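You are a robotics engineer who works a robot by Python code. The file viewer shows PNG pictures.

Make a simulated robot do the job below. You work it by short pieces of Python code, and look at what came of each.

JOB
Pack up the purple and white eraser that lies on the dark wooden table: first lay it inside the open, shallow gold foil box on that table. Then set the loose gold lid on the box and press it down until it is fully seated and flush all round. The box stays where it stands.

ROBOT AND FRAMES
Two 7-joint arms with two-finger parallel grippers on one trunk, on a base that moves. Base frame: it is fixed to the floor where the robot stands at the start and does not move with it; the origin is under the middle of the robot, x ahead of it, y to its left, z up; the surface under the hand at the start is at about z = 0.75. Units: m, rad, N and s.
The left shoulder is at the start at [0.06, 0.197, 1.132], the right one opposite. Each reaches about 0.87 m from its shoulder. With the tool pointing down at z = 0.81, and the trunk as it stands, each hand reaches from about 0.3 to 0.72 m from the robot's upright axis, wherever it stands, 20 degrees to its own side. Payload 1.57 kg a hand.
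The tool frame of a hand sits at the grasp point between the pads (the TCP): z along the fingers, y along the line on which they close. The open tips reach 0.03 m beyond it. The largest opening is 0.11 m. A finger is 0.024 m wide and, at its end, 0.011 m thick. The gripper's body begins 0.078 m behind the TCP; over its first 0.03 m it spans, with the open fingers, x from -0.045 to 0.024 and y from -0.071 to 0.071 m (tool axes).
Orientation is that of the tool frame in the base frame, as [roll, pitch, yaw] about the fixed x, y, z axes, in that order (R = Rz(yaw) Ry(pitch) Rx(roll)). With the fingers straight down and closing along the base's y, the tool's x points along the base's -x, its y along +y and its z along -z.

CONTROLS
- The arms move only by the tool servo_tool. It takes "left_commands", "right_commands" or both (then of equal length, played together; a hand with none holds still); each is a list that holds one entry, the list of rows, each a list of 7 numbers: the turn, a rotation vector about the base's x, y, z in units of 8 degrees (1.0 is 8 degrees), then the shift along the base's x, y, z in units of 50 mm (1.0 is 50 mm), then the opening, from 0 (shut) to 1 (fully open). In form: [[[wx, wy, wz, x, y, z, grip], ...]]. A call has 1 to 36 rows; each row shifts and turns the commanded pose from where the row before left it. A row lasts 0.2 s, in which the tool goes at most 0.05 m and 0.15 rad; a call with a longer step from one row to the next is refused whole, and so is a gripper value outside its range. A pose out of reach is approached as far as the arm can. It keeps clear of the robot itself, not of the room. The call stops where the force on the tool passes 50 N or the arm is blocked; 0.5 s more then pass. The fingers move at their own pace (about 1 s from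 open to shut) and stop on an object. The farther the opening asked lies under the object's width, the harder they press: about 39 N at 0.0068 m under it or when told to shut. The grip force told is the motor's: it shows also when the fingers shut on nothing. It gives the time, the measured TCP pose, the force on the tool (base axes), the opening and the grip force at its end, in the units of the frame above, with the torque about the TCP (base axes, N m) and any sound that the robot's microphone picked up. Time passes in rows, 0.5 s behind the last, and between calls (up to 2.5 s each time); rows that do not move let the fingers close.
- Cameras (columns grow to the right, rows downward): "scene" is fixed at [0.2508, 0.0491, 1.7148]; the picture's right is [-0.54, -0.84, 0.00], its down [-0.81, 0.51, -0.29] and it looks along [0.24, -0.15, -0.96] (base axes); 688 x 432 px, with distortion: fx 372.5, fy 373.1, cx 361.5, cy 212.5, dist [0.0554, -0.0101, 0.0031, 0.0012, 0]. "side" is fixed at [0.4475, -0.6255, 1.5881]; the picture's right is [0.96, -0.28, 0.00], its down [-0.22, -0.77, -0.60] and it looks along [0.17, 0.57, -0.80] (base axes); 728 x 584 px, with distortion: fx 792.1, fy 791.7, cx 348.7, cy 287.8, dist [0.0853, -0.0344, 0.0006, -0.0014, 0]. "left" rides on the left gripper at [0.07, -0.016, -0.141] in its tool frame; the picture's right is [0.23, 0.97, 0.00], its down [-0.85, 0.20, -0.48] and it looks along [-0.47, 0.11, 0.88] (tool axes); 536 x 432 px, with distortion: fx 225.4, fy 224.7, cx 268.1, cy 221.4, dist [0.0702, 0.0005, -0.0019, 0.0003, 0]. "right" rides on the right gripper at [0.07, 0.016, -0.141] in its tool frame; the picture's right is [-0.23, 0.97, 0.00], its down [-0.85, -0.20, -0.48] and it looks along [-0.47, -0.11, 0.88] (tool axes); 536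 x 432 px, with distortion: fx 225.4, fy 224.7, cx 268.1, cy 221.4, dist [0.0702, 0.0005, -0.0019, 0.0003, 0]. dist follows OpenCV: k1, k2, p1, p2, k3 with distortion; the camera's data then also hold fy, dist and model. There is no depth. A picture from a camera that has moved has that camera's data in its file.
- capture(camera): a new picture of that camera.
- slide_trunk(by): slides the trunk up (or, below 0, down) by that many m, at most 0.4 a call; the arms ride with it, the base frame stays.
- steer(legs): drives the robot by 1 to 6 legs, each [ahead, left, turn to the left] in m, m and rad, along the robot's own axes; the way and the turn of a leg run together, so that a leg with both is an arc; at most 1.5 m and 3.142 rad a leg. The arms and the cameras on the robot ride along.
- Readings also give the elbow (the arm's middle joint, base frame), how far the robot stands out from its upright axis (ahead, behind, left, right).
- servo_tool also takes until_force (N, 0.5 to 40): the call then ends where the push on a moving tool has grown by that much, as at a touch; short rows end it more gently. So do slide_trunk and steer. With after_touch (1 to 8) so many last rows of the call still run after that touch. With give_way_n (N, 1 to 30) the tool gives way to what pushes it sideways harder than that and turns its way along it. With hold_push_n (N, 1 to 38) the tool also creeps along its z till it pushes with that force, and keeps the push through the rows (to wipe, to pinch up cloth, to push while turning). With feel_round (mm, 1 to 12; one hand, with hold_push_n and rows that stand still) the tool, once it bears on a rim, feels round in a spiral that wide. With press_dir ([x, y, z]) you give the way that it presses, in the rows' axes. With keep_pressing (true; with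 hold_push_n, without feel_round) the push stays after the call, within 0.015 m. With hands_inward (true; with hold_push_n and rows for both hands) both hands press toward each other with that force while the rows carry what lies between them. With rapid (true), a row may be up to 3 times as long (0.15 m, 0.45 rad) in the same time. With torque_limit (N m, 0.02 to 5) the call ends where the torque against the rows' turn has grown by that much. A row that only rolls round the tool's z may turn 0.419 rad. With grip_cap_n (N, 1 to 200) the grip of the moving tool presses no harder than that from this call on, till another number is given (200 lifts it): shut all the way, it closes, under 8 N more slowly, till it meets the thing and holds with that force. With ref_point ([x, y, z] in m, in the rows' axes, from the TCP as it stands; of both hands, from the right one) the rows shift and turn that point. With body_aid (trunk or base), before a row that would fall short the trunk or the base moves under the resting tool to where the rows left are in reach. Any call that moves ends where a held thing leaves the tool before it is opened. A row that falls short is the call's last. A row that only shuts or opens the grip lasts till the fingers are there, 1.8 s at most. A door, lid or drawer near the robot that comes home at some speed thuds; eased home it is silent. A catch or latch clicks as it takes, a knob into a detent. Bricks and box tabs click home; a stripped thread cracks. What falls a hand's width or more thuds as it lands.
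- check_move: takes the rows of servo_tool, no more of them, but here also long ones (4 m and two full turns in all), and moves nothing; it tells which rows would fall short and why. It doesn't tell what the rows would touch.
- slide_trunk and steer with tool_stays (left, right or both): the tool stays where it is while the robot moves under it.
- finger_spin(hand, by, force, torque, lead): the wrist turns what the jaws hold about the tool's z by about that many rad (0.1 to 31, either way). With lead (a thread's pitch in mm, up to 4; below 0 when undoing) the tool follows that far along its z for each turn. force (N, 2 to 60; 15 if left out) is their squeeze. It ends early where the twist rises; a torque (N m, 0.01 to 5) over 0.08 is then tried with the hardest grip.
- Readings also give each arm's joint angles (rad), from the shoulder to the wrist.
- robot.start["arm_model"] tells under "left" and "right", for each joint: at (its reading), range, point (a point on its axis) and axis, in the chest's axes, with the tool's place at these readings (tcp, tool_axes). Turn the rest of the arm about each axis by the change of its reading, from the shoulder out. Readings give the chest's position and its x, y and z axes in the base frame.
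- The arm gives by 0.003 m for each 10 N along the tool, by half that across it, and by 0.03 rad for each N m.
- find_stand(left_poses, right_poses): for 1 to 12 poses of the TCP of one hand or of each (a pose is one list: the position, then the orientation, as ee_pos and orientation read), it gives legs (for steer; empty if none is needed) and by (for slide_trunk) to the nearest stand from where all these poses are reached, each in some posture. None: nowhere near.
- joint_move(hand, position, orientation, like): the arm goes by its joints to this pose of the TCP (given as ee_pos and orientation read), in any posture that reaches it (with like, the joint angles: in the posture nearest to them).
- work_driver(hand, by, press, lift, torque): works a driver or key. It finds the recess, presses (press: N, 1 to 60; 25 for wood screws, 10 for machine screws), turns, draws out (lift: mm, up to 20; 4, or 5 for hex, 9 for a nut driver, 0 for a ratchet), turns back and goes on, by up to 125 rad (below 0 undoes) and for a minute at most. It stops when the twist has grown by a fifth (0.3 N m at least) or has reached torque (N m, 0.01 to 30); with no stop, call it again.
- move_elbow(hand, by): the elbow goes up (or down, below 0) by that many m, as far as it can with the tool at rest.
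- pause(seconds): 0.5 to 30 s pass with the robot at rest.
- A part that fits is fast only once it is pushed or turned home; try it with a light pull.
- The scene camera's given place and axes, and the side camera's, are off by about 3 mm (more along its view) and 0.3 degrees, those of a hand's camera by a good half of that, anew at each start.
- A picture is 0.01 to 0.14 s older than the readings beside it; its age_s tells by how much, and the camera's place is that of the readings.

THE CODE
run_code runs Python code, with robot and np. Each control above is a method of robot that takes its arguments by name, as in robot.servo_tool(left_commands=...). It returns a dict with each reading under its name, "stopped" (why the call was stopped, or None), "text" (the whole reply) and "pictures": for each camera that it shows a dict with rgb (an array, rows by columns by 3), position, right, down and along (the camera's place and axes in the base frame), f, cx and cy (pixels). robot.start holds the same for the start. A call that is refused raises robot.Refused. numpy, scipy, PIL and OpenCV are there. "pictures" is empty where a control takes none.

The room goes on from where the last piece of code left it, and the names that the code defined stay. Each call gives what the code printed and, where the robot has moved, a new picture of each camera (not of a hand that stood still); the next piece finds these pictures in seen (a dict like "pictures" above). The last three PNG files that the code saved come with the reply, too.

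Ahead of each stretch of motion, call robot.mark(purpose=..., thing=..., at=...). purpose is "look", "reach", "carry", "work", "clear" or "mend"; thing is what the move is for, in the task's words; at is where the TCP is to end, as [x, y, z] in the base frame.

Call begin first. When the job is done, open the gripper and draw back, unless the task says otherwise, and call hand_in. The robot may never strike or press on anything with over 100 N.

Request:
begin()

```text
The code runs in /workdir/runs/start0.
t: 0.0
left_ee_pos: [0.5671, 0.0884, 1.0439]
left_orientation: [3.141, -0.001, 3.141]
left_ft_force: [0.2, -0.6, -0.1]
left_wrist_torque: [-0.02, -0.01, 0.03]
left_gripper_width: 0.11
left_grasp_force: 0.1
left_joint angles: [-0.206, 0.634, 0.007, 1.29, -0.005, 1.218, 0.215]
left_elbow: [0.2681, 0.153, 1.3621]
right_ee_pos: [0.3545, -0.2778, 0.9995]
right_orientation: [-3.141, -0.002, -3.14]
right_ft_force: [-0.7, -0.4, 1.0]
right_wrist_torque: [0.02, -0.02, -0.02]
right_gripper_width: 0.1102
right_grasp_force: 0.0
right_joint angles: [0.23, 0.077, -0.042, 2.283, 0.005, 0.78, -0.276]
right_elbow: [0.1176, -0.2125, 1.4403]
trunk travel left (down, up): [-0.627, 0.363]
robot x, y, heading: [0.0012, 0.002, -0.001]
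stands out: [0.611, 0.289, 0.276, 0.35]
chest position: [0.0022, -0.0007, 1.1305]
chest axes: [[1.0, 0.0, -0.0021], [0.0, 1.0, 0.0006], [0.0021, -0.0006, 1.0]]
at 0 s; pictures: scene, right, left, side
```

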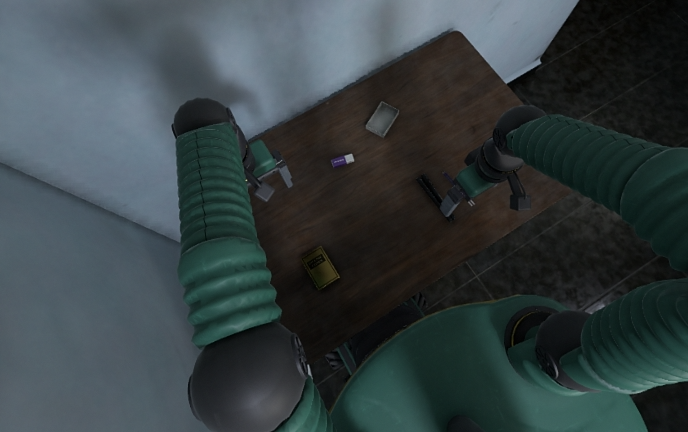

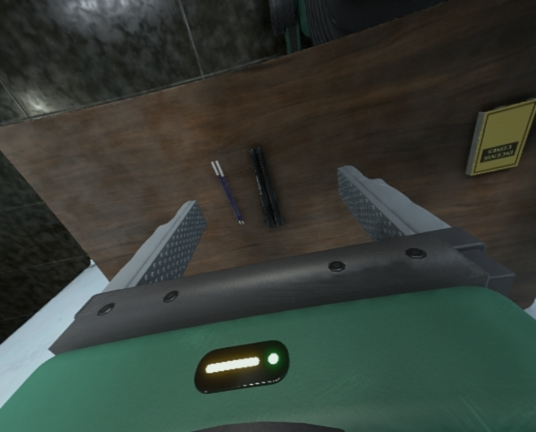

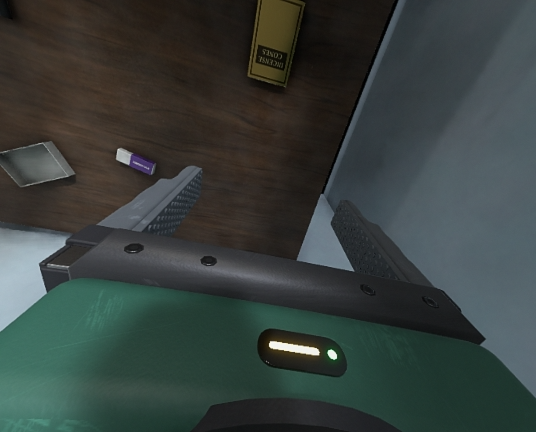

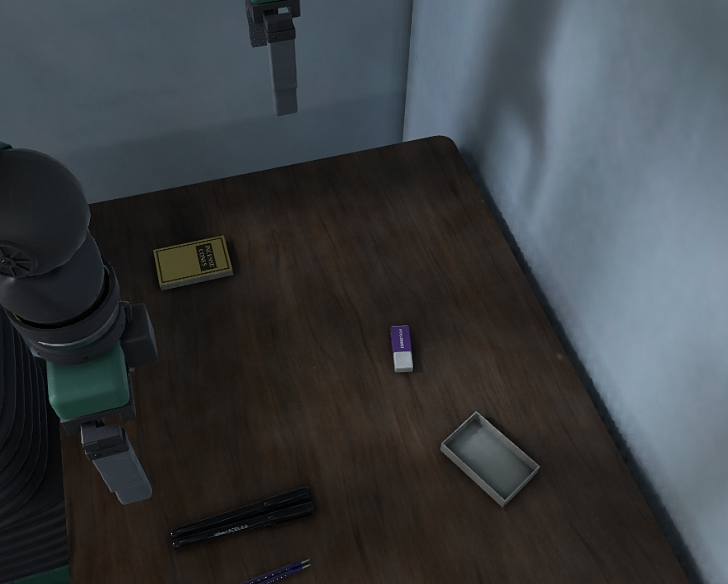

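```python
import cv2, json
from PIL import Image
print(robot.start.keys())
P=robot.start['pictures']
for k,v in P.items():
    print(k,{a:(b if a!='rgb' else b.shape) for a,b in v.items()})
def crop(p,box,s,name,gain=1.0):
    im=p['rgb'] if isinstance(p,dict) else p
    x0,y0,x1,y1=box
    c=im[y0:y1,x0:x1].astype(np.float32)
    c=np.clip(255*(c/255*gain)**0.8,0,255).astype(np.uint8)
    c=cv2.resize(c,None,fx=s,fy=s,interpolation=cv2.INTER_CUBIC)
    Image.fromarray(c).save(name)
crop(P['side'],(425,395,555,520),8,'a.png',1.5)
crop(P['side'],(140,220,250,305),9,'b.png',1.5)
crop(P['side'],(370,310,440,390),10,'c.png',1.5)
print(robot.start['arm_model'])
```

```text
dict_keys(['stopped', 'text', 't', 'left_ee_pos', 'left_orientation', 'left_ft_force', 'left_wrist_torque', 'left_gripper_width', 'left_grasp_force', 'left_joint angles', 'left_elbow', 'right_ee_pos', 'right_orientation', 'right_ft_force', 'right_wrist_torque', 'right_gripper_width', 'right_grasp_force', 'right_joint angles', 'right_elbow', 'trunk travel left (down, up)', 'robot x, y, heading', 'stands out', 'chest position', 'chest axes', 'pictures', 'arm_model'])
scene {'position': array([0.2508, 0.0491, 1.7148]), 'right': array([-0.5365, -0.8439,  0.    ]), 'down': array([-0.8081,  0.5137, -0.2883]), 'along': array([ 0.2433, -0.1547, -0.9575]), 'f': 372.5, 'cx': 361.5, 'cy': 212.5, 'fy': 373.1, 'dist': array([ 0.0554, -0.0101,  0.0031,  0.0012,  0.    ]), 'model': 'radial', 'age_s': 0.055, 'rgb': (432, 688, 3)}
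right {'position': array([ 0.2832, -0.2622,  1.1415]), 'right': array([2.272e-01, 9.738e-01, 9.000e-04]), 'down': array([ 0.8552, -0.1999,  0.4782]), 'along': array([ 0.4659, -0.1079, -0.8783]), 'f': 225.4, 'cx': 268.1, 'cy': 221.4, 'fy': 224.7, 'dist': array([ 0.0702,  0.0005, -0.0019,  0.0003,  0.    ]), 'model': 'radial', 'age_s': 0.043, 'rgb': (432, 536, 3)}
left {'position': array([0.4965, 0.0737, 1.1836]), 'right': array([-0.2275,  0.9738,  0.001 ]), 'down': array([0.8557, 0.1994, 0.4776]), 'along': array([ 0.4648,  0.1095, -0.8786]), 'f': 225.4, 'cx': 268.1, 'cy': 221.4, 'fy': 224.7, 'dist': array([ 0.0702,  0.0005, -0.0019,  0.0003,  0.    ]), 'model': 'radial', 'age_s': 0.029, 'rgb': (432, 536, 3)}
side {'position': array([ 0.4475, -0.6255,  1.5881]), 'right': array([ 0.9605, -0.2781,  0.    ]), 'down': array([-0.2234, -0.7713, -0.5959]), 'along': array([ 0.1658,  0.5724, -0.803 ]), 'f': 792.1, 'cx': 348.7, 'cy': 287.8, 'fy': 791.7, 'dist': array([ 0.0853, -0.0344,  0.0006, -0.0014,  0.    ]), 'model': 'radial', 'age_s': 0.056, 'rgb': (584, 728, 3)}
{'left': {'at': [-0.20682, 0.63373, 0.00681, 1.28927, -0.00454, 1.21754, 0.2138], 'range': [[-2.25147, 2.25147], [-0.31416, 2.70526], [-2.56563, 2.56563], [0.03491, 2.56563], [-2.86234, 2.86234], [-2.00713, 2.00713], [-3.00197, 3.00197]], 'point': [[0.0578, 0.1978, -0.099], [0.0576, 0.1979, 0.001], [0.1115, 0.1866, 0.0762], [0.2651, 0.1542, 0.2307], [0.3679, 0.132, 0.2301], [0.561, 0.0901, 0.158], [0.5612, 0.09, 0.088]], 'axis': [[-0.0021, 0.0006, 1.0], [0.2053, 0.9787, -0.0002], [-0.5778, 0.121, -0.8072], [0.2107, 0.9775, -0.0042], [-0.918, 0.1994, 0.3428], [0.2122, 0.9772, 0.0001], [-0.0032, 0.0006, 1.0]], 'slides': [False, False, False, False, False, False, False], 'tcp': [0.5618, 0.0899, -0.085], 'tool_axes': [[-1.0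, 0.0001, -0.0032], [0.0001, 1.0, -0.0006], [0.0032, -0.0006, -1.0]]}, 'right': {'at': [0.23056, 0.07714, -0.04241, 2.28341, 0.00524, 0.78016, -0.27646], 'range': [[-2.25147, 2.25147], [-0.31416, 2.70526], [-2.56563, 2.56563], [0.03491, 2.56563], [-2.86234, 2.86234], [-2.00713, 2.00713], [-3.00197, 3.00197]], 'point': [[0.0578, -0.1965, -0.0988], [0.0576, -0.1965, 0.0012], [0.0644, -0.1981, 0.0941], [0.1143, -0.2113, 0.3083], [0.2058, -0.237, 0.2632], [0.3486, -0.2775, 0.1142], [0.3489, -0.2776, 0.0442]], 'axis': [[0.0021, -0.0006, -1.0], [0.2285, 0.9735, -0.0001], [0.0729, -0.017, 0.9972], [0.2695, 0.963, -0.0033], [0.679, -0.1924, -0.7085], [0.273, 0.962, 0.0004], [0.0033, -0.0005, -1.0]], 'slides': [False, False, False, False, False, False, False], 'tcp': [0.3494, -0.2777, -0.1288], 'tool_axes': [[-1.0, 0.0001, -0.0033], [0.0001, 1.0, -0.0005], [0.0033, -0.0005, -1.0]]}}
at 0 s; pictures: a.png, b.png, c.png
```

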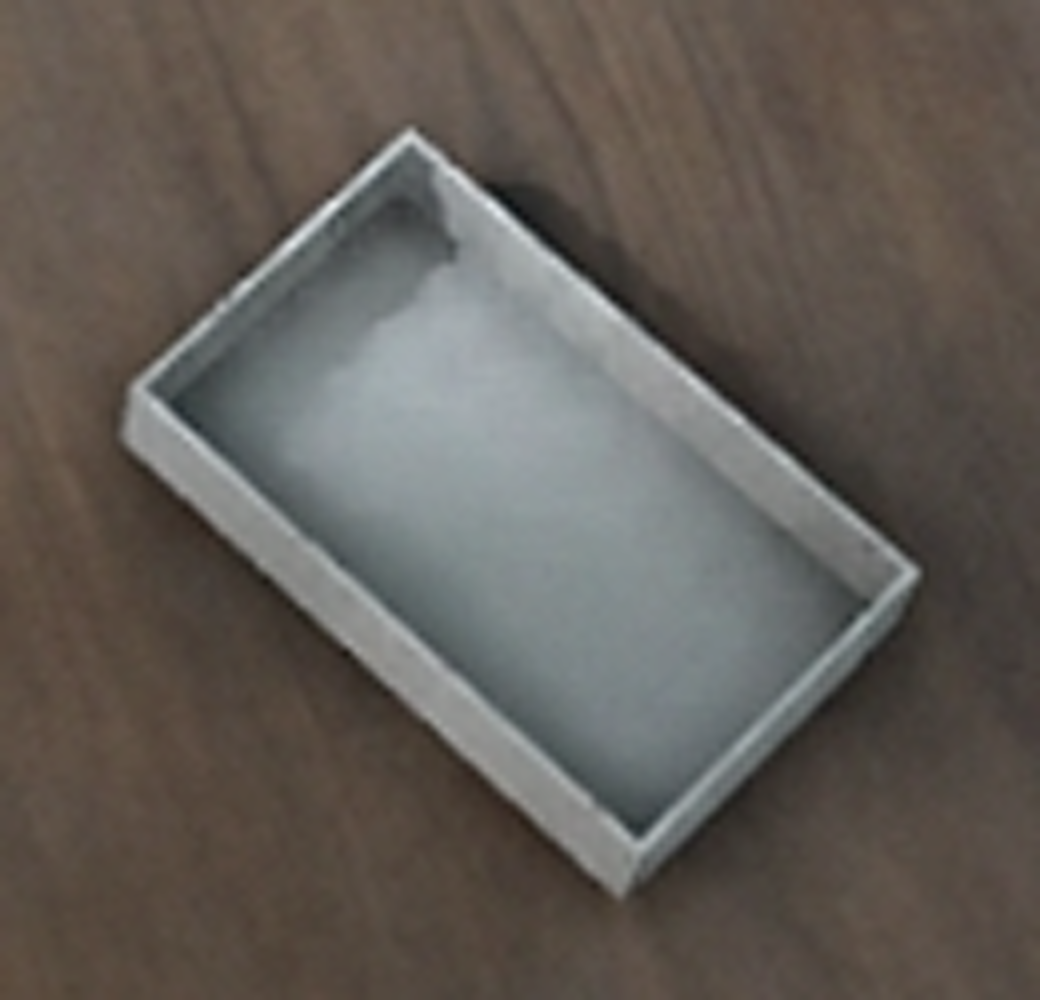

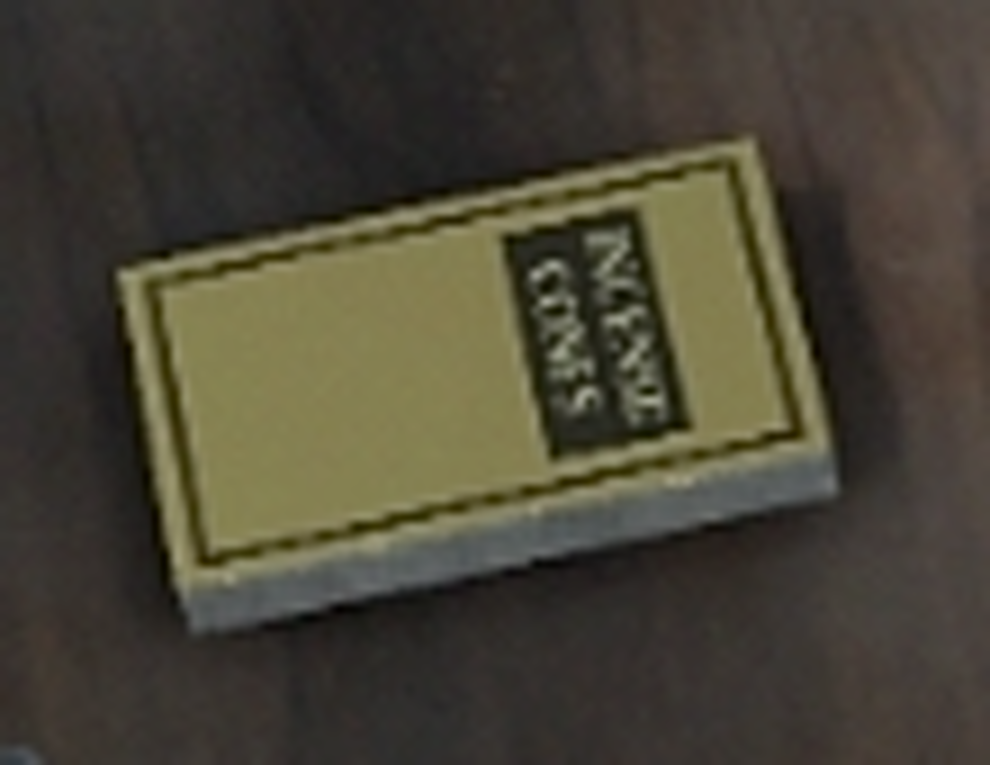

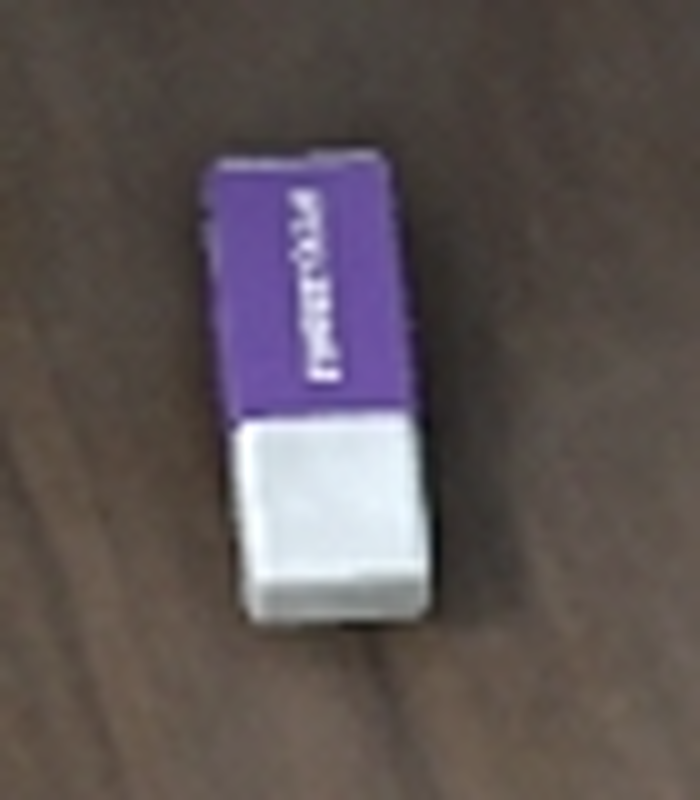

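```python
from scipy.spatial.transform import Rotation as Rot
def K(p): return np.array([[p['f'],0,p['cx']],[0,p['fy'],p['cy']],[0,0,1.]])
def Rc(p): return np.array([p['right'],p['down'],p['along']])
def ray(p,uv):
    n=cv2.undistortPointsIter(np.array([[uv]],float),K(p),np.array(p['dist']),None,None,(3,50,1e-9))[0,0]
    d=Rc(p).T@np.array([n[0],n[1],1]); return np.array(p['position']),d/np.linalg.norm(d)
def onz(p,uv,z):
    o,d=ray(p,uv); return o+d*(z-o[2])/d[2]
def proj(p,X):
    X=np.atleast_2d(X).astype(float); c=(X-p['position'])@Rc(p).T
    return cv2.projectPoints(c,np.zeros(3),np.zeros(3),K(p),np.array(p['dist']))[0][:,0]
def tri(obs):
    A=np.zeros((3,3));b=np.zeros(3)
    for p,uv in obs:
        o,d=ray(p,uv);M=np.eye(3)-np.outer(d,d);A+=M;b+=M@o
    X=np.linalg.solve(A,b)
    return X,[np.round(proj(p,X)[0]-uv,2) for p,uv in obs]
def avg(cam,n=6):
    ps=[robot.capture(camera=cam)['pictures'][cam] for i in range(n)]
    p=dict(ps[-1]); p['rgb']=np.mean([q['rgb'] for q in ps],0); return p
A0={c:avg(c) for c in ['scene','side','left','right']}
def mcrop(items,name,gain=1.5):
    outs=[]
    for p,box,s in items:
        x0,y0,x1,y1=box
        c=p['rgb'][y0:y1,x0:x1].astype(np.float32)
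        c=cv2.resize(c,None,fx=s,fy=s,interpolation=cv2.INTER_CUBIC)
        c=np.clip(255*(np.clip(c,0,255)/255*gain)**0.8,0,255).astype(np.uint8)
        outs.append(c)
    H=max(o.shape[0] for o in outs)
    Image.fromarray(np.hstack([np.pad(o,((0,H-o.shape[0]),(0,0),(0,0))) for o in outs])).save(name)
mcrop([(A0['scene'],(355,90,410,145),12),(A0['left'],(0,125,85,200),10)],'a.png')
mcrop([(A0['scene'],(295,238,350,298),12),(A0['left'],(235,0,315,95),8)],'b.png')
mcrop([(A0['scene'],(320,140,365,180),14),(A0['left'],(105,135,170,190),12)],'c.png')
```

```text
at 0 s; pictures: a.png, b.png, c.png
```

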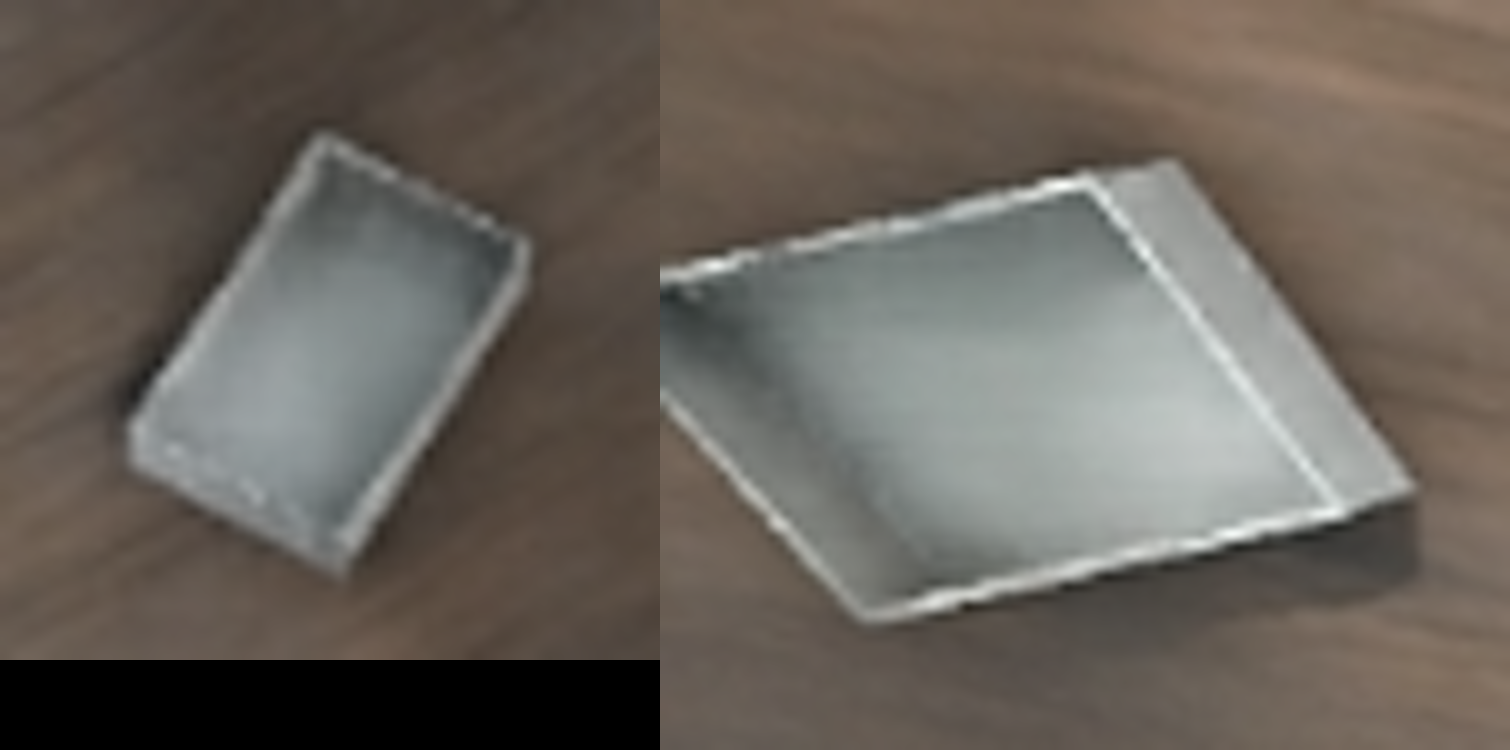

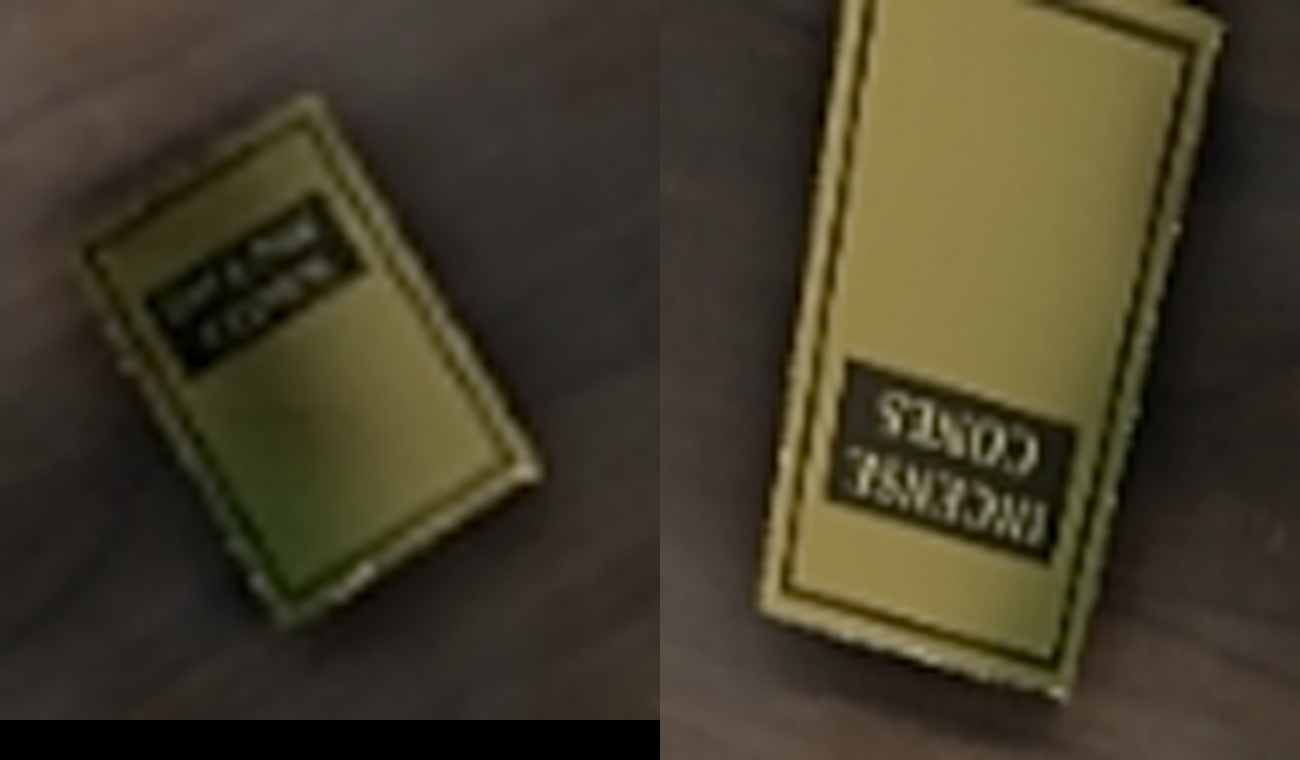

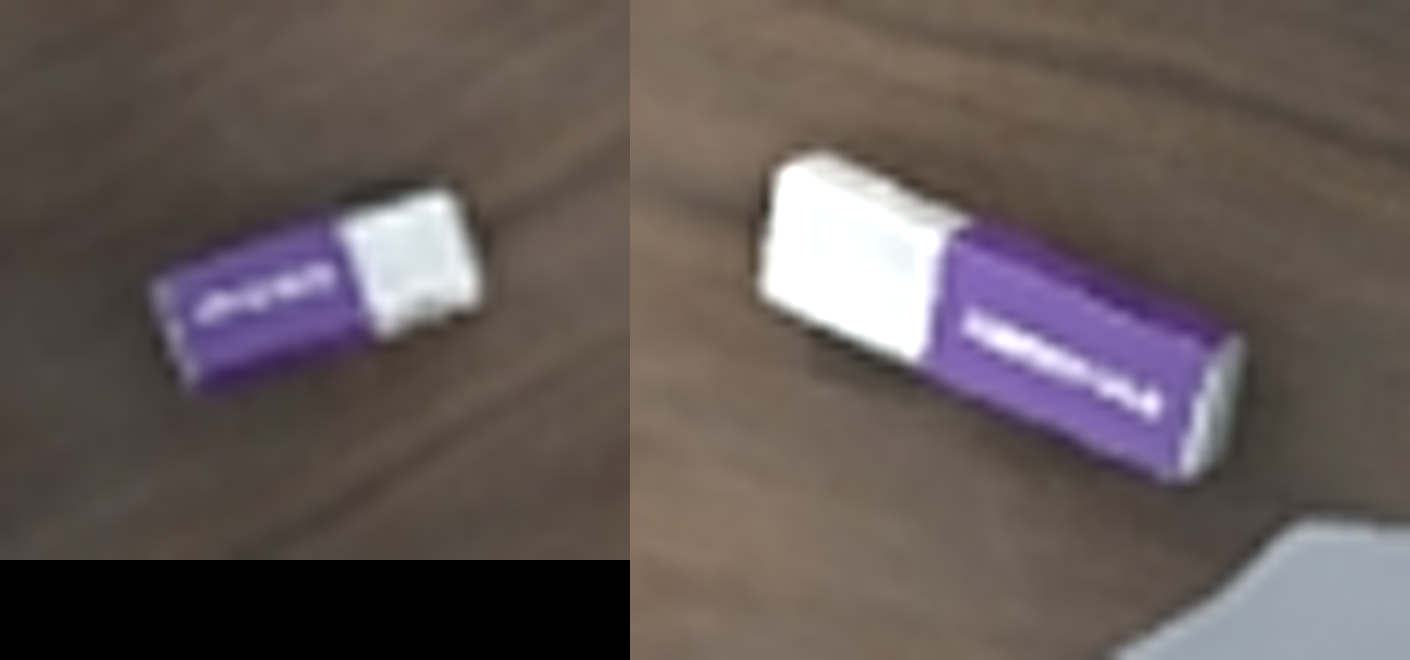

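```python
def px(X,Y,x0,y0,s,off=0): return np.array([x0+(X-off+.5)/s-.5,y0+(Y+.5)/s-.5])
np.set_printoptions(precision=4,suppress=True,linewidth=160)
sd=[px(*a,425,395,8) for a in [(412,128),(920,572),(638,850),(132,386)]]
sc=[px(*a,355,90,12) for a in [(128,430),(322,130),(530,240),(345,548)]]
lf=[px(1345,515,0,125,10,660),px(865,625,0,125,10,660),None,px(1090,175,0,125,10,660)]
B=[]
for i in range(4):
    o=[(A0['side'],sd[i]),(A0['scene'],sc[i])]+([(A0['left'],lf[i])] if lf[i] is not None else [])
    X,r=tri(o);B.append(X);print(X,r)
print([np.linalg.norm(B[i]-B[(i+1)%4]) for i in range(4)])
for a in [(622,900),(122,437)]: print(onz(A0['side'],px(*a,425,395,8),.75))
print('lid')
sd=[px(*a,140,220,9) for a in [(117,272),(755,138),(832,447),(182,590)]]
sc=[px(*a,295,238,12) for a in [(283,630),(68,245),(313,90),(543,473)]]
lf=[px(1225,22,235,0,8,660),px(1068,700,235,0,8,660),px(758,608,235,0,8,660),None]
L=[]
for i in range(4):
    o=[(A0['side'],sd[i]),(A0['scene'],sc[i])]+([(A0['left'],lf[i])] if lf[i] is not None else [])
    X,r=tri(o);L.append(X);print(X,r)
print([np.linalg.norm(L[i]-L[(i+1)%4]) for i in range(4)])
for a in [(838,492),(192,636)]: print(onz(A0['side'],px(*a,140,220,9),.75))
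print('eraser')
sd=[px(*a,370,310,10) for a in [(207,163),(385,152),(430,570),(247,583)]]
sc=[px(*a,320,140,14) for a in [(190,375),(155,283),(445,188),(480,285)]]
lf=[px(*a,105,135,12,630) for a in [(1220,365),(1180,482),(758,290),(782,170)]]
E=[]
for i in range(4):
    o=[(A0['side'],sd[i]),(A0['scene'],sc[i])]+([(A0['left'],lf[i])] if lf[i] is not None else [])
    X,r=tri(o);E.append(X);print(X,r)
print([np.linalg.norm(E[i]-E[(i+1)%4]) for i in range(4)])
mcrop([(A0['right'],(455,85,536,190),8)],'a.png')
```

```text
[ 0.7084 -0.2509  0.7651] [array([-0.69,  1.15]), array([-1.01, -0.39]), array([-0.99, -0.75])]
[ 0.7509 -0.3334  0.7651] [array([0.12, 1.18]), array([-1.15,  0.03]), array([-1.84, -0.86])]
[ 0.696  -0.36    0.7696] [array([-0.88,  0.58]), array([-0.25, -0.34])]
[ 0.6554 -0.2777  0.7647] [array([-0.92,  1.33]), array([-1.09, -0.61]), array([-0.98, -1.1 ])]
[np.float64(0.09283095606341016), np.float64(0.06113888315394431), np.float64(0.09191099005872215), np.float64(0.059402967422780895)]
[ 0.6983 -0.3591  0.75  ]
[ 0.6566 -0.2771  0.75  ]
lid
[0.3824 0.0973 0.7609] [array([-0.67,  0.7 ]), array([-1.  , -0.22]), array([-0.72, -1.02])]
[0.4774 0.0961 0.7618] [array([-1.05,  0.9 ]), array([-1.41, -0.32]), array([-1.09, -0.93])]
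[0.4774 0.0344 0.7621] [array([-0.85,  0.82]), array([-1.1 , -0.14]), array([-1.03, -0.64])]
[0.3816 0.0336 0.7632] [array([-2.04,  1.1 ]), array([-0.84, -0.83])]
[np.float64(0.09502667970238735), np.float64(0.06170782360514082), np.float64(0.09576768979116984), np.float64(0.0637774166339344)]
[0.4784 0.0365 0.75  ]
[0.3836 0.0365 0.75  ]
eraser
[ 0.6514 -0.108   0.7598] [array([-0.22,  0.86]), array([-1.21, -0.29]), array([-1.05, -1.14])]
[ 0.6722 -0.1132  0.7606] [array([-0.97,  1.06]), array([-1.  , -0.54]), array([-0.59, -0.64])]
[ 0.6579 -0.1724  0.7603] [array([-0.96,  1.29]), array([-1.  , -0.16]), array([-1.05, -0.26])]
[ 0.6372 -0.1674  0.7597] [array([-0.24,  0.93]), array([-1.11, -0.41]), array([-0.96, -1.28])]
[np.float64(0.02142233485393369), np.float64(0.06096198247658749), np.float64(0.021282240780742572), np.float64(0.06107721596813914)]
at 0 s; pictures: a.png
```

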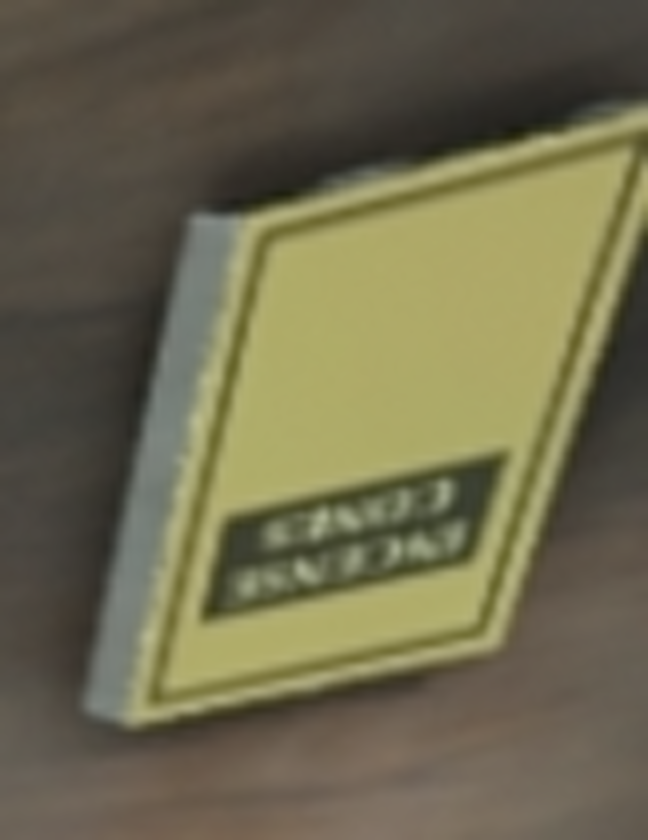

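```python
for uv in [(64,500),(69,580),(90,204),(455,140),(690,580),(570,350)]: print('side',uv,onz(A0['side'],uv,.75))
for uv in [(315,358),(470,258),(570,196),(458,31),(260,135)]: print('scene',uv,onz(A0['scene'],uv,.75))
def Rpsi(deg): return Rot.from_euler('z',deg,degrees=True)*Rot.from_euler('xyz',[np.pi,0,np.pi])
def pose(p,deg): return list(map(float,p))+list(map(float,Rpsi(deg).as_euler('xyz')))
poses=[pose([.655,-.14,.78],-103.5),pose([.655,-.14,.85],-103.5),pose([.703,-.305,.78],-62.8),pose([.703,-.305,.87],-62.8),pose([.43,.065,.78],0),pose([.43,.065,.85],0)]
print(robot.find_stand(right_poses=poses)['text'])
mcrop([(A0['right'],(220,0,480,100),4)],'a.png',2.5)
mcrop([(A0['scene'],(290,260,500,420),5)],'b.png',2.5)
mcrop([(A0['side'],(0,280,200,584),3)],'c.png',2.5)
```

```text
side (64, 500) [ 0.2446 -0.2175  0.75  ]
side (69, 580) [ 0.2443 -0.3048  0.75  ]
side (90, 204) [0.3104 0.2156 0.75  ]
side (455, 140) [0.8542 0.1963 0.75  ]
side (690, 580) [ 0.8513 -0.48    0.75  ]
side (570, 350) [ 0.8571 -0.1964  0.75  ]
scene (315, 358) [0.2493 0.1824 0.75  ]
scene (470, 258) [ 0.2416 -0.2782  0.75  ]
scene (570, 196) [ 0.2346 -0.6062  0.75  ]
scene (458, 31) [ 0.8341 -0.6783  0.75  ]
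scene (260, 135) [0.8487 0.0146 0.75  ]
legs: [[0.075, -0.075, 0.0], [0.0, 0.0, 0.262]]
by: 0.0
at 0 s; pictures: scene, side, a.png, b.png, c.png
```

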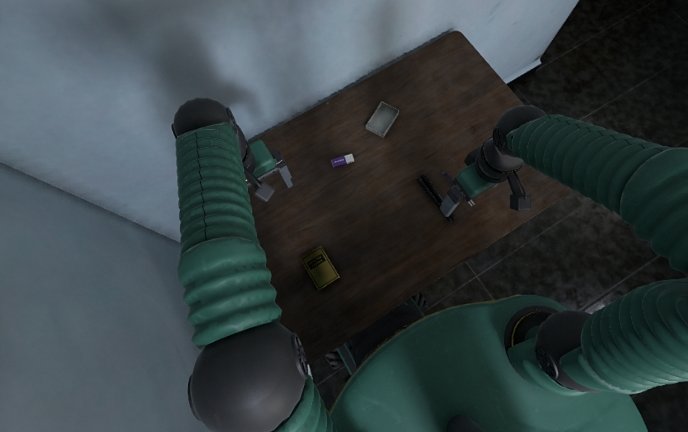

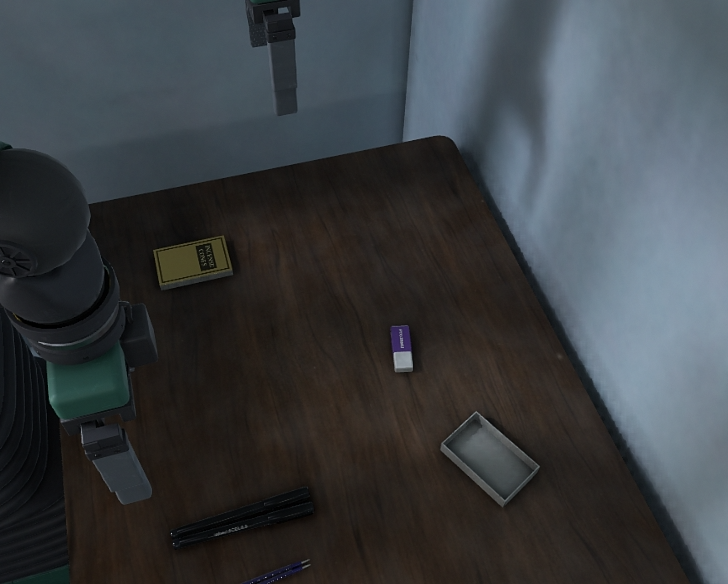

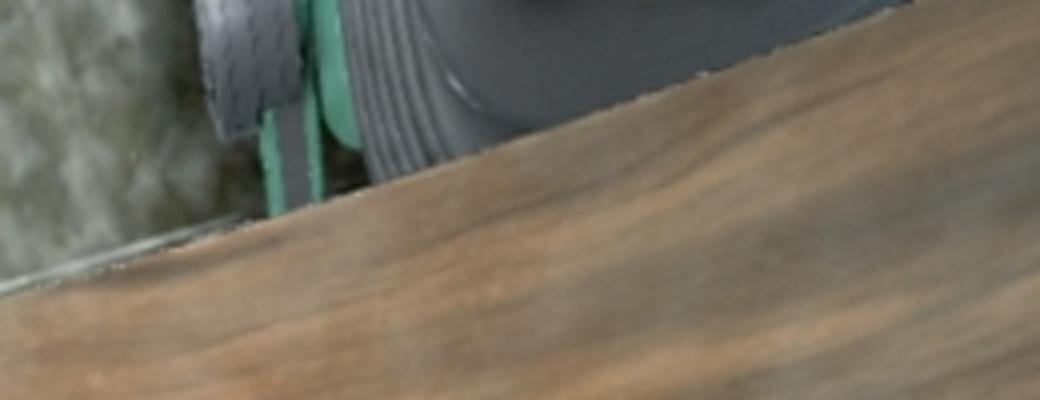

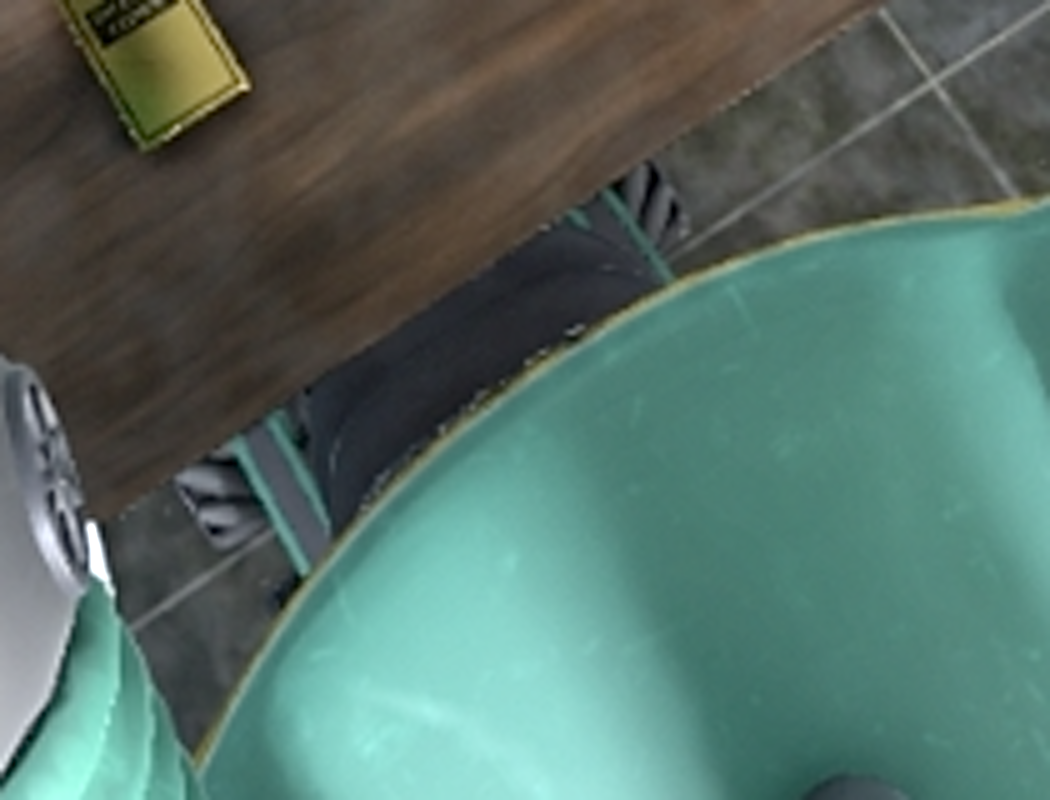

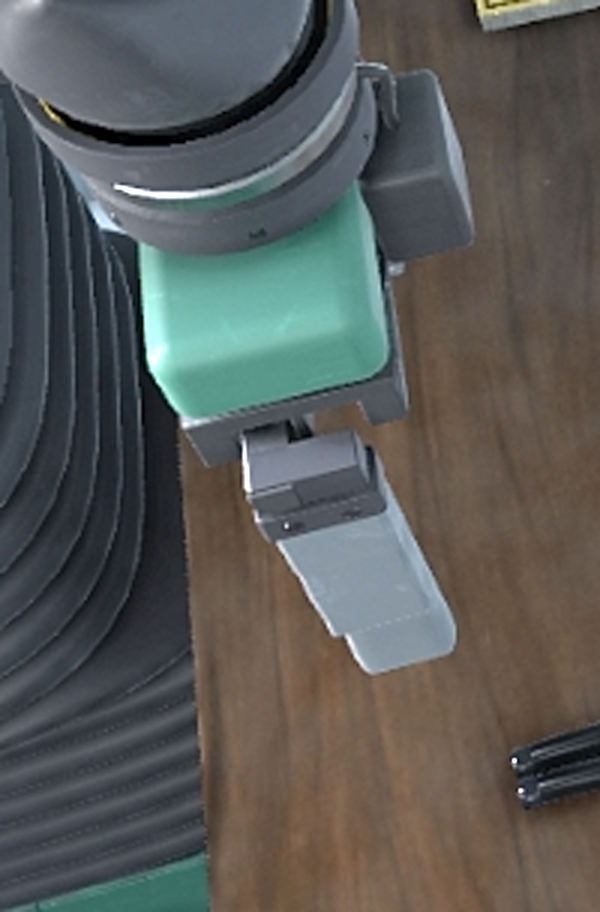

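```python
for a in [(195,770),(300,580),(450,420),(600,325),(750,255),(900,220),(1030,200)]:
    uv=px(*a,290,260,5); print(a,[onz(A0['scene'],uv,z) for z in (0.9,1.0,1.05,1.15)])
for a in [(140,480),(135,590),(100,640),(0,720),(110,400),(75,400),(40,350),(10,330)]:
    uv=px(*a,0,280,3); print(a,[onz(A0['side'],uv,z) for z in (0.4,0.5,0.6,0.75)])
for a in [(420,30),(480,110),(500,122)]:
    uv=px(*a,220,0,4); print(a,[onz(A0['right'],uv,z) for z in (0.3,0.4,0.5,0.6)])
for a in [(330,440),(615,268),(470,290)]:
    uv=px(*a,290,260,5); print(a,[onz(A0['scene'],uv,z) for z in (0.3,0.4,0.5,0.6)])
mcrop([(A0['scene'],(150,200,688,432),2)],'b.png',2)
```

```text
(195, 770) [array([0.1502, 0.1888, 0.9   ]), array([0.1625, 0.1717, 1.    ]), array([0.1687, 0.1631, 1.05  ]), array([0.181 , 0.1459, 1.15  ])]
(300, 580) [array([0.1845, 0.1196, 0.9   ]), array([0.1926, 0.1109, 1.    ]), array([0.1967, 0.1066, 1.05  ]), array([0.2048, 0.098 , 1.15  ])]
(450, 420) [array([0.2018, 0.0364, 0.9   ]), array([0.2078, 0.0379, 1.    ]), array([0.2108, 0.0387, 1.05  ]), array([0.2168, 0.0403, 1.15  ])]
(600, 325) [array([ 0.1992, -0.0366,  0.9   ]), array([ 0.2056, -0.0261,  1.    ]), array([ 0.2087, -0.0208,  1.05  ]), array([ 0.2151, -0.0103,  1.15  ])]
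(750, 255) [array([ 0.1887, -0.1058,  0.9   ]), array([ 0.1963, -0.0868,  1.    ]), array([ 0.2001, -0.0773,  1.05  ]), array([ 0.2078, -0.0583,  1.15  ])]
(900, 220) [array([ 0.1668, -0.1675,  0.9   ]), array([ 0.1771, -0.141 ,  1.    ]), array([ 0.1823, -0.1277,  1.05  ]), array([ 0.1926, -0.1011,  1.15  ])]
(1030, 200) [array([ 0.1446, -0.2187,  0.9   ]), array([ 0.1576, -0.1858,  1.    ]), array([ 0.1642, -0.1694,  1.05  ]), array([ 0.1772, -0.1365,  1.15  ])]
(140, 480) [array([0.1396, 0.0639, 0.4   ]), array([0.1655, 0.0059, 0.5   ]), array([ 0.1914, -0.0521,  0.6   ]), array([ 0.2303, -0.1392,  0.75  ])]
(135, 590) [array([0.1339, 0.0007, 0.4   ]), array([ 0.1603, -0.052 ,  0.5   ]), array([ 0.1867, -0.1047,  0.6   ]), array([ 0.2262, -0.1838,  0.75  ])]
(100, 640) [array([ 0.1156, -0.0219,  0.4   ]), array([ 0.1435, -0.0727,  0.5   ]), array([ 0.1715, -0.1235,  0.6   ]), array([ 0.2134, -0.1997,  0.75  ])]
(0, 720) [array([ 0.0668, -0.0504,  0.4   ]), array([ 0.0988, -0.0988,  0.5   ]), array([ 0.1309, -0.1472,  0.6   ]), array([ 0.1789, -0.2198,  0.75  ])]
(110, 400) [array([0.1267, 0.1176, 0.4   ]), array([0.1537, 0.0551, 0.5   ]), array([ 0.1807, -0.0075,  0.6   ]), array([ 0.2212, -0.1013,  0.75  ])]
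(75, 400) [array([0.1087, 0.1231, 0.4   ]), array([0.1372, 0.0601, 0.5   ]), array([ 0.1657, -0.0029,  0.6   ]), array([ 0.2085, -0.0974,  0.75  ])]
(40, 350) [array([0.0917, 0.1605, 0.4   ]), array([0.1216, 0.0943, 0.5   ]), array([0.1516, 0.0282, 0.6   ]), array([ 0.1965, -0.0711,  0.75  ])]
(10, 330) [array([0.0764, 0.1782, 0.4   ]), array([0.1076, 0.1106, 0.5   ]), array([0.1389, 0.0429, 0.6   ]), array([ 0.1857, -0.0585,  0.75  ])]
(420, 30) [array([ 0.1248, -0.0687,  0.3   ]), array([ 0.1437, -0.0917,  0.4   ]), array([ 0.1625, -0.1147,  0.5   ]), array([ 0.1813, -0.1377,  0.6   ])]
(480, 110) [array([ 0.1741, -0.0316,  0.3   ]), array([ 0.1871, -0.059 ,  0.4   ]), array([ 0.2   , -0.0864,  0.5   ]), array([ 0.213 , -0.1138,  0.6   ])]
(500, 122) [array([ 0.1838, -0.0185,  0.3   ]), array([ 0.1956, -0.0474,  0.4   ]), array([ 0.2074, -0.0764,  0.5   ]), array([ 0.2192, -0.1054,  0.6   ])]
(330, 440) [array([0.2003, 0.1062, 0.3   ]), array([0.2039, 0.1021, 0.4   ]), array([0.2075, 0.0981, 0.5   ]), array([0.211 , 0.0941, 0.6   ])]
(615, 268) [array([ 0.1877, -0.1314,  0.3   ]), array([ 0.1922, -0.1187,  0.4   ]), array([ 0.1966, -0.1059,  0.5   ]), array([ 0.2011, -0.0931,  0.6   ])]
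(470, 290) [array([ 0.2313, -0.0336,  0.3   ]), array([ 0.2327, -0.0278,  0.4   ]), array([ 0.2341, -0.0219,  0.5   ]), array([ 0.2355, -0.0161,  0.6   ])]
at 0 s; pictures: b.png
```

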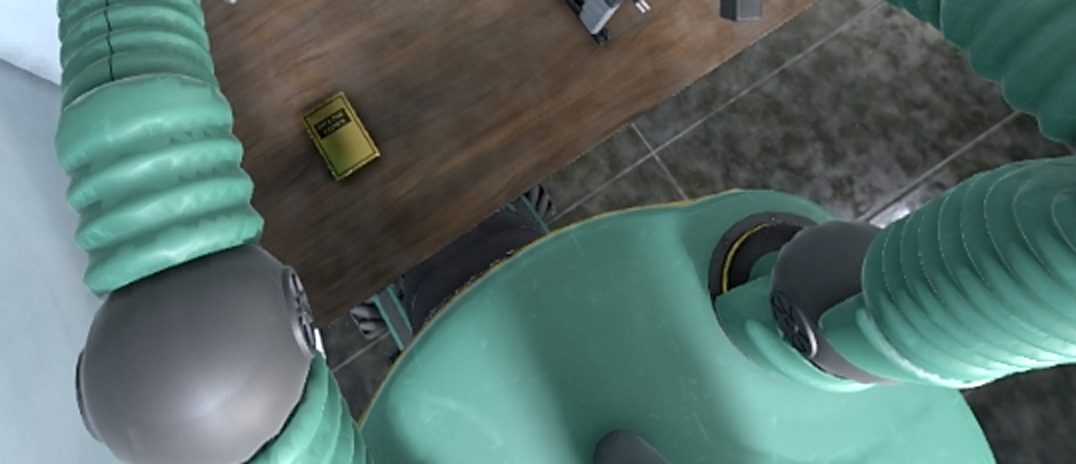

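```python
for uv in [(404,135),(412,5)]:
    o,d=ray(A0['side'],uv); print('side',[o+d*(x-o[0])/d[0] for x in (0.87,0.9,0.93)])
for uv in [(325,195),(335,215),(395,20),(360,110),(405,10),(372,110)]:
    print('left',uv,[onz(A0['left'],uv,z) for z in (0,0.1,0.75)])
for uv in [(0,163),(175,240)]:
    o,d=ray(A0['scene'],uv); print('scene',[o+d*(x-o[0])/d[0] for x in (0.87,0.9,0.93)])
mcrop([(A0['left'],(280,0,536,300),3)],'b.png',1.5)
```

```text
side [array([0.87  , 0.4495, 0.5332]), array([0.9   , 0.5258, 0.4583]), array([0.93  , 0.6021, 0.3834])]
side [array([0.87  , 0.458 , 0.8087]), array([0.9   , 0.5349, 0.7533]), array([0.93  , 0.6118, 0.698 ])]
left (325, 195) [array([0.8867, 0.4926, 0.    ]), array([0.8537, 0.4572, 0.1   ]), array([0.6394, 0.2272, 0.75  ])]
left (335, 215) [array([0.9924, 0.5927, 0.    ]), array([0.9505, 0.5489, 0.1   ]), array([0.6782, 0.2638, 0.75  ])]
left (395, 20) [array([0.1548, 0.4949, 0.    ]), array([0.1837, 0.4593, 0.1   ]), array([0.3713, 0.228 , 0.75  ])]
left (360, 110) [array([0.4572, 0.5002, 0.    ]), array([0.4605, 0.4642, 0.1   ]), array([0.4821, 0.2299, 0.75  ])]
left (405, 10) [array([0.1238, 0.5163, 0.    ]), array([0.1553, 0.4789, 0.1   ]), array([0.36  , 0.2359, 0.75  ])]
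left (372, 110) [array([0.4462, 0.5533, 0.    ]), array([0.4505, 0.5128, 0.1   ]), array([0.4781, 0.2494, 0.75  ])]
scene [array([0.87  , 0.4625, 1.0452]), array([0.9   , 0.4825, 1.0128]), array([0.93  , 0.5025, 0.9803])]
scene [array([0.87  , 0.4612, 0.3703]), array([0.9   , 0.4812, 0.3052]), array([0.93  , 0.5011, 0.2401])]
at 0 s; pictures: b.png
```

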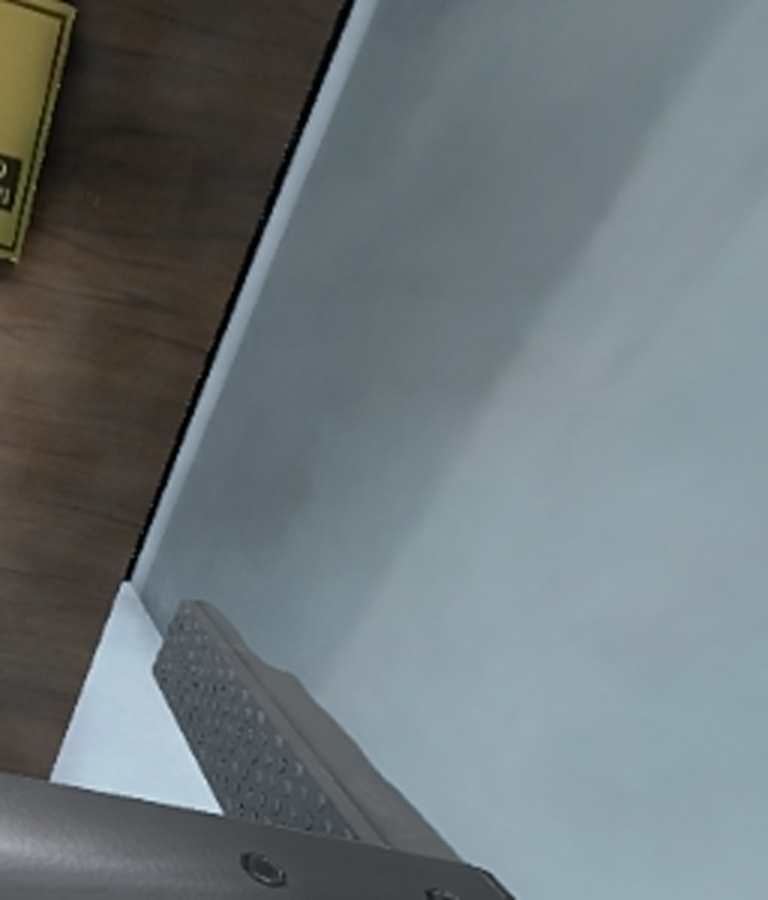

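```python
robot.mark(purpose="reach",thing="purple and white eraser",at=[0.448,-0.189,1.0])
r=robot.steer(legs=[[0.0,-0.07,0.4]]); print(r['text'])
```

```text
t: 1.8
left_ee_pos: [0.4993, 0.2365, 1.0429]
left_orientation: [3.141, -0.002, -2.739]
left_ft_force: [0.8, -0.6, 0.0]
left_wrist_torque: [0.0, -0.01, 0.0]
left_gripper_width: 0.11
left_grasp_force: 0.1
left_joint angles: [-0.204, 0.634, 0.007, 1.288, -0.003, 1.218, 0.213]
left_elbow: [0.2003, 0.1815, 1.3615]
right_ee_pos: [0.4479, -0.1852, 1.0003]
right_orientation: [3.14, -0.002, -2.74]
right_ft_force: [0.9, -0.4, -0.3]
right_wrist_torque: [-0.01, -0.03, -0.02]
right_gripper_width: 0.1102
right_grasp_force: 0.0
right_joint angles: [0.229, 0.077, -0.042, 2.281, 0.005, 0.784, -0.274]
right_elbow: [0.2054, -0.2162, 1.4377]
trunk travel left (down, up): [-0.627, 0.363]
robot x, y, heading: [0.0163, -0.0681, 0.401]
stands out: [0.611, 0.324, 0.291, 0.349]
chest position: [0.0162, -0.0663, 1.1311]
chest axes: [[0.9208, 0.3901, -0.0021], [-0.3901, 0.9208, 0.0003], [0.0021, 0.0005, 1.0]]
at 2 s; pictures: scene, right, left, side
```

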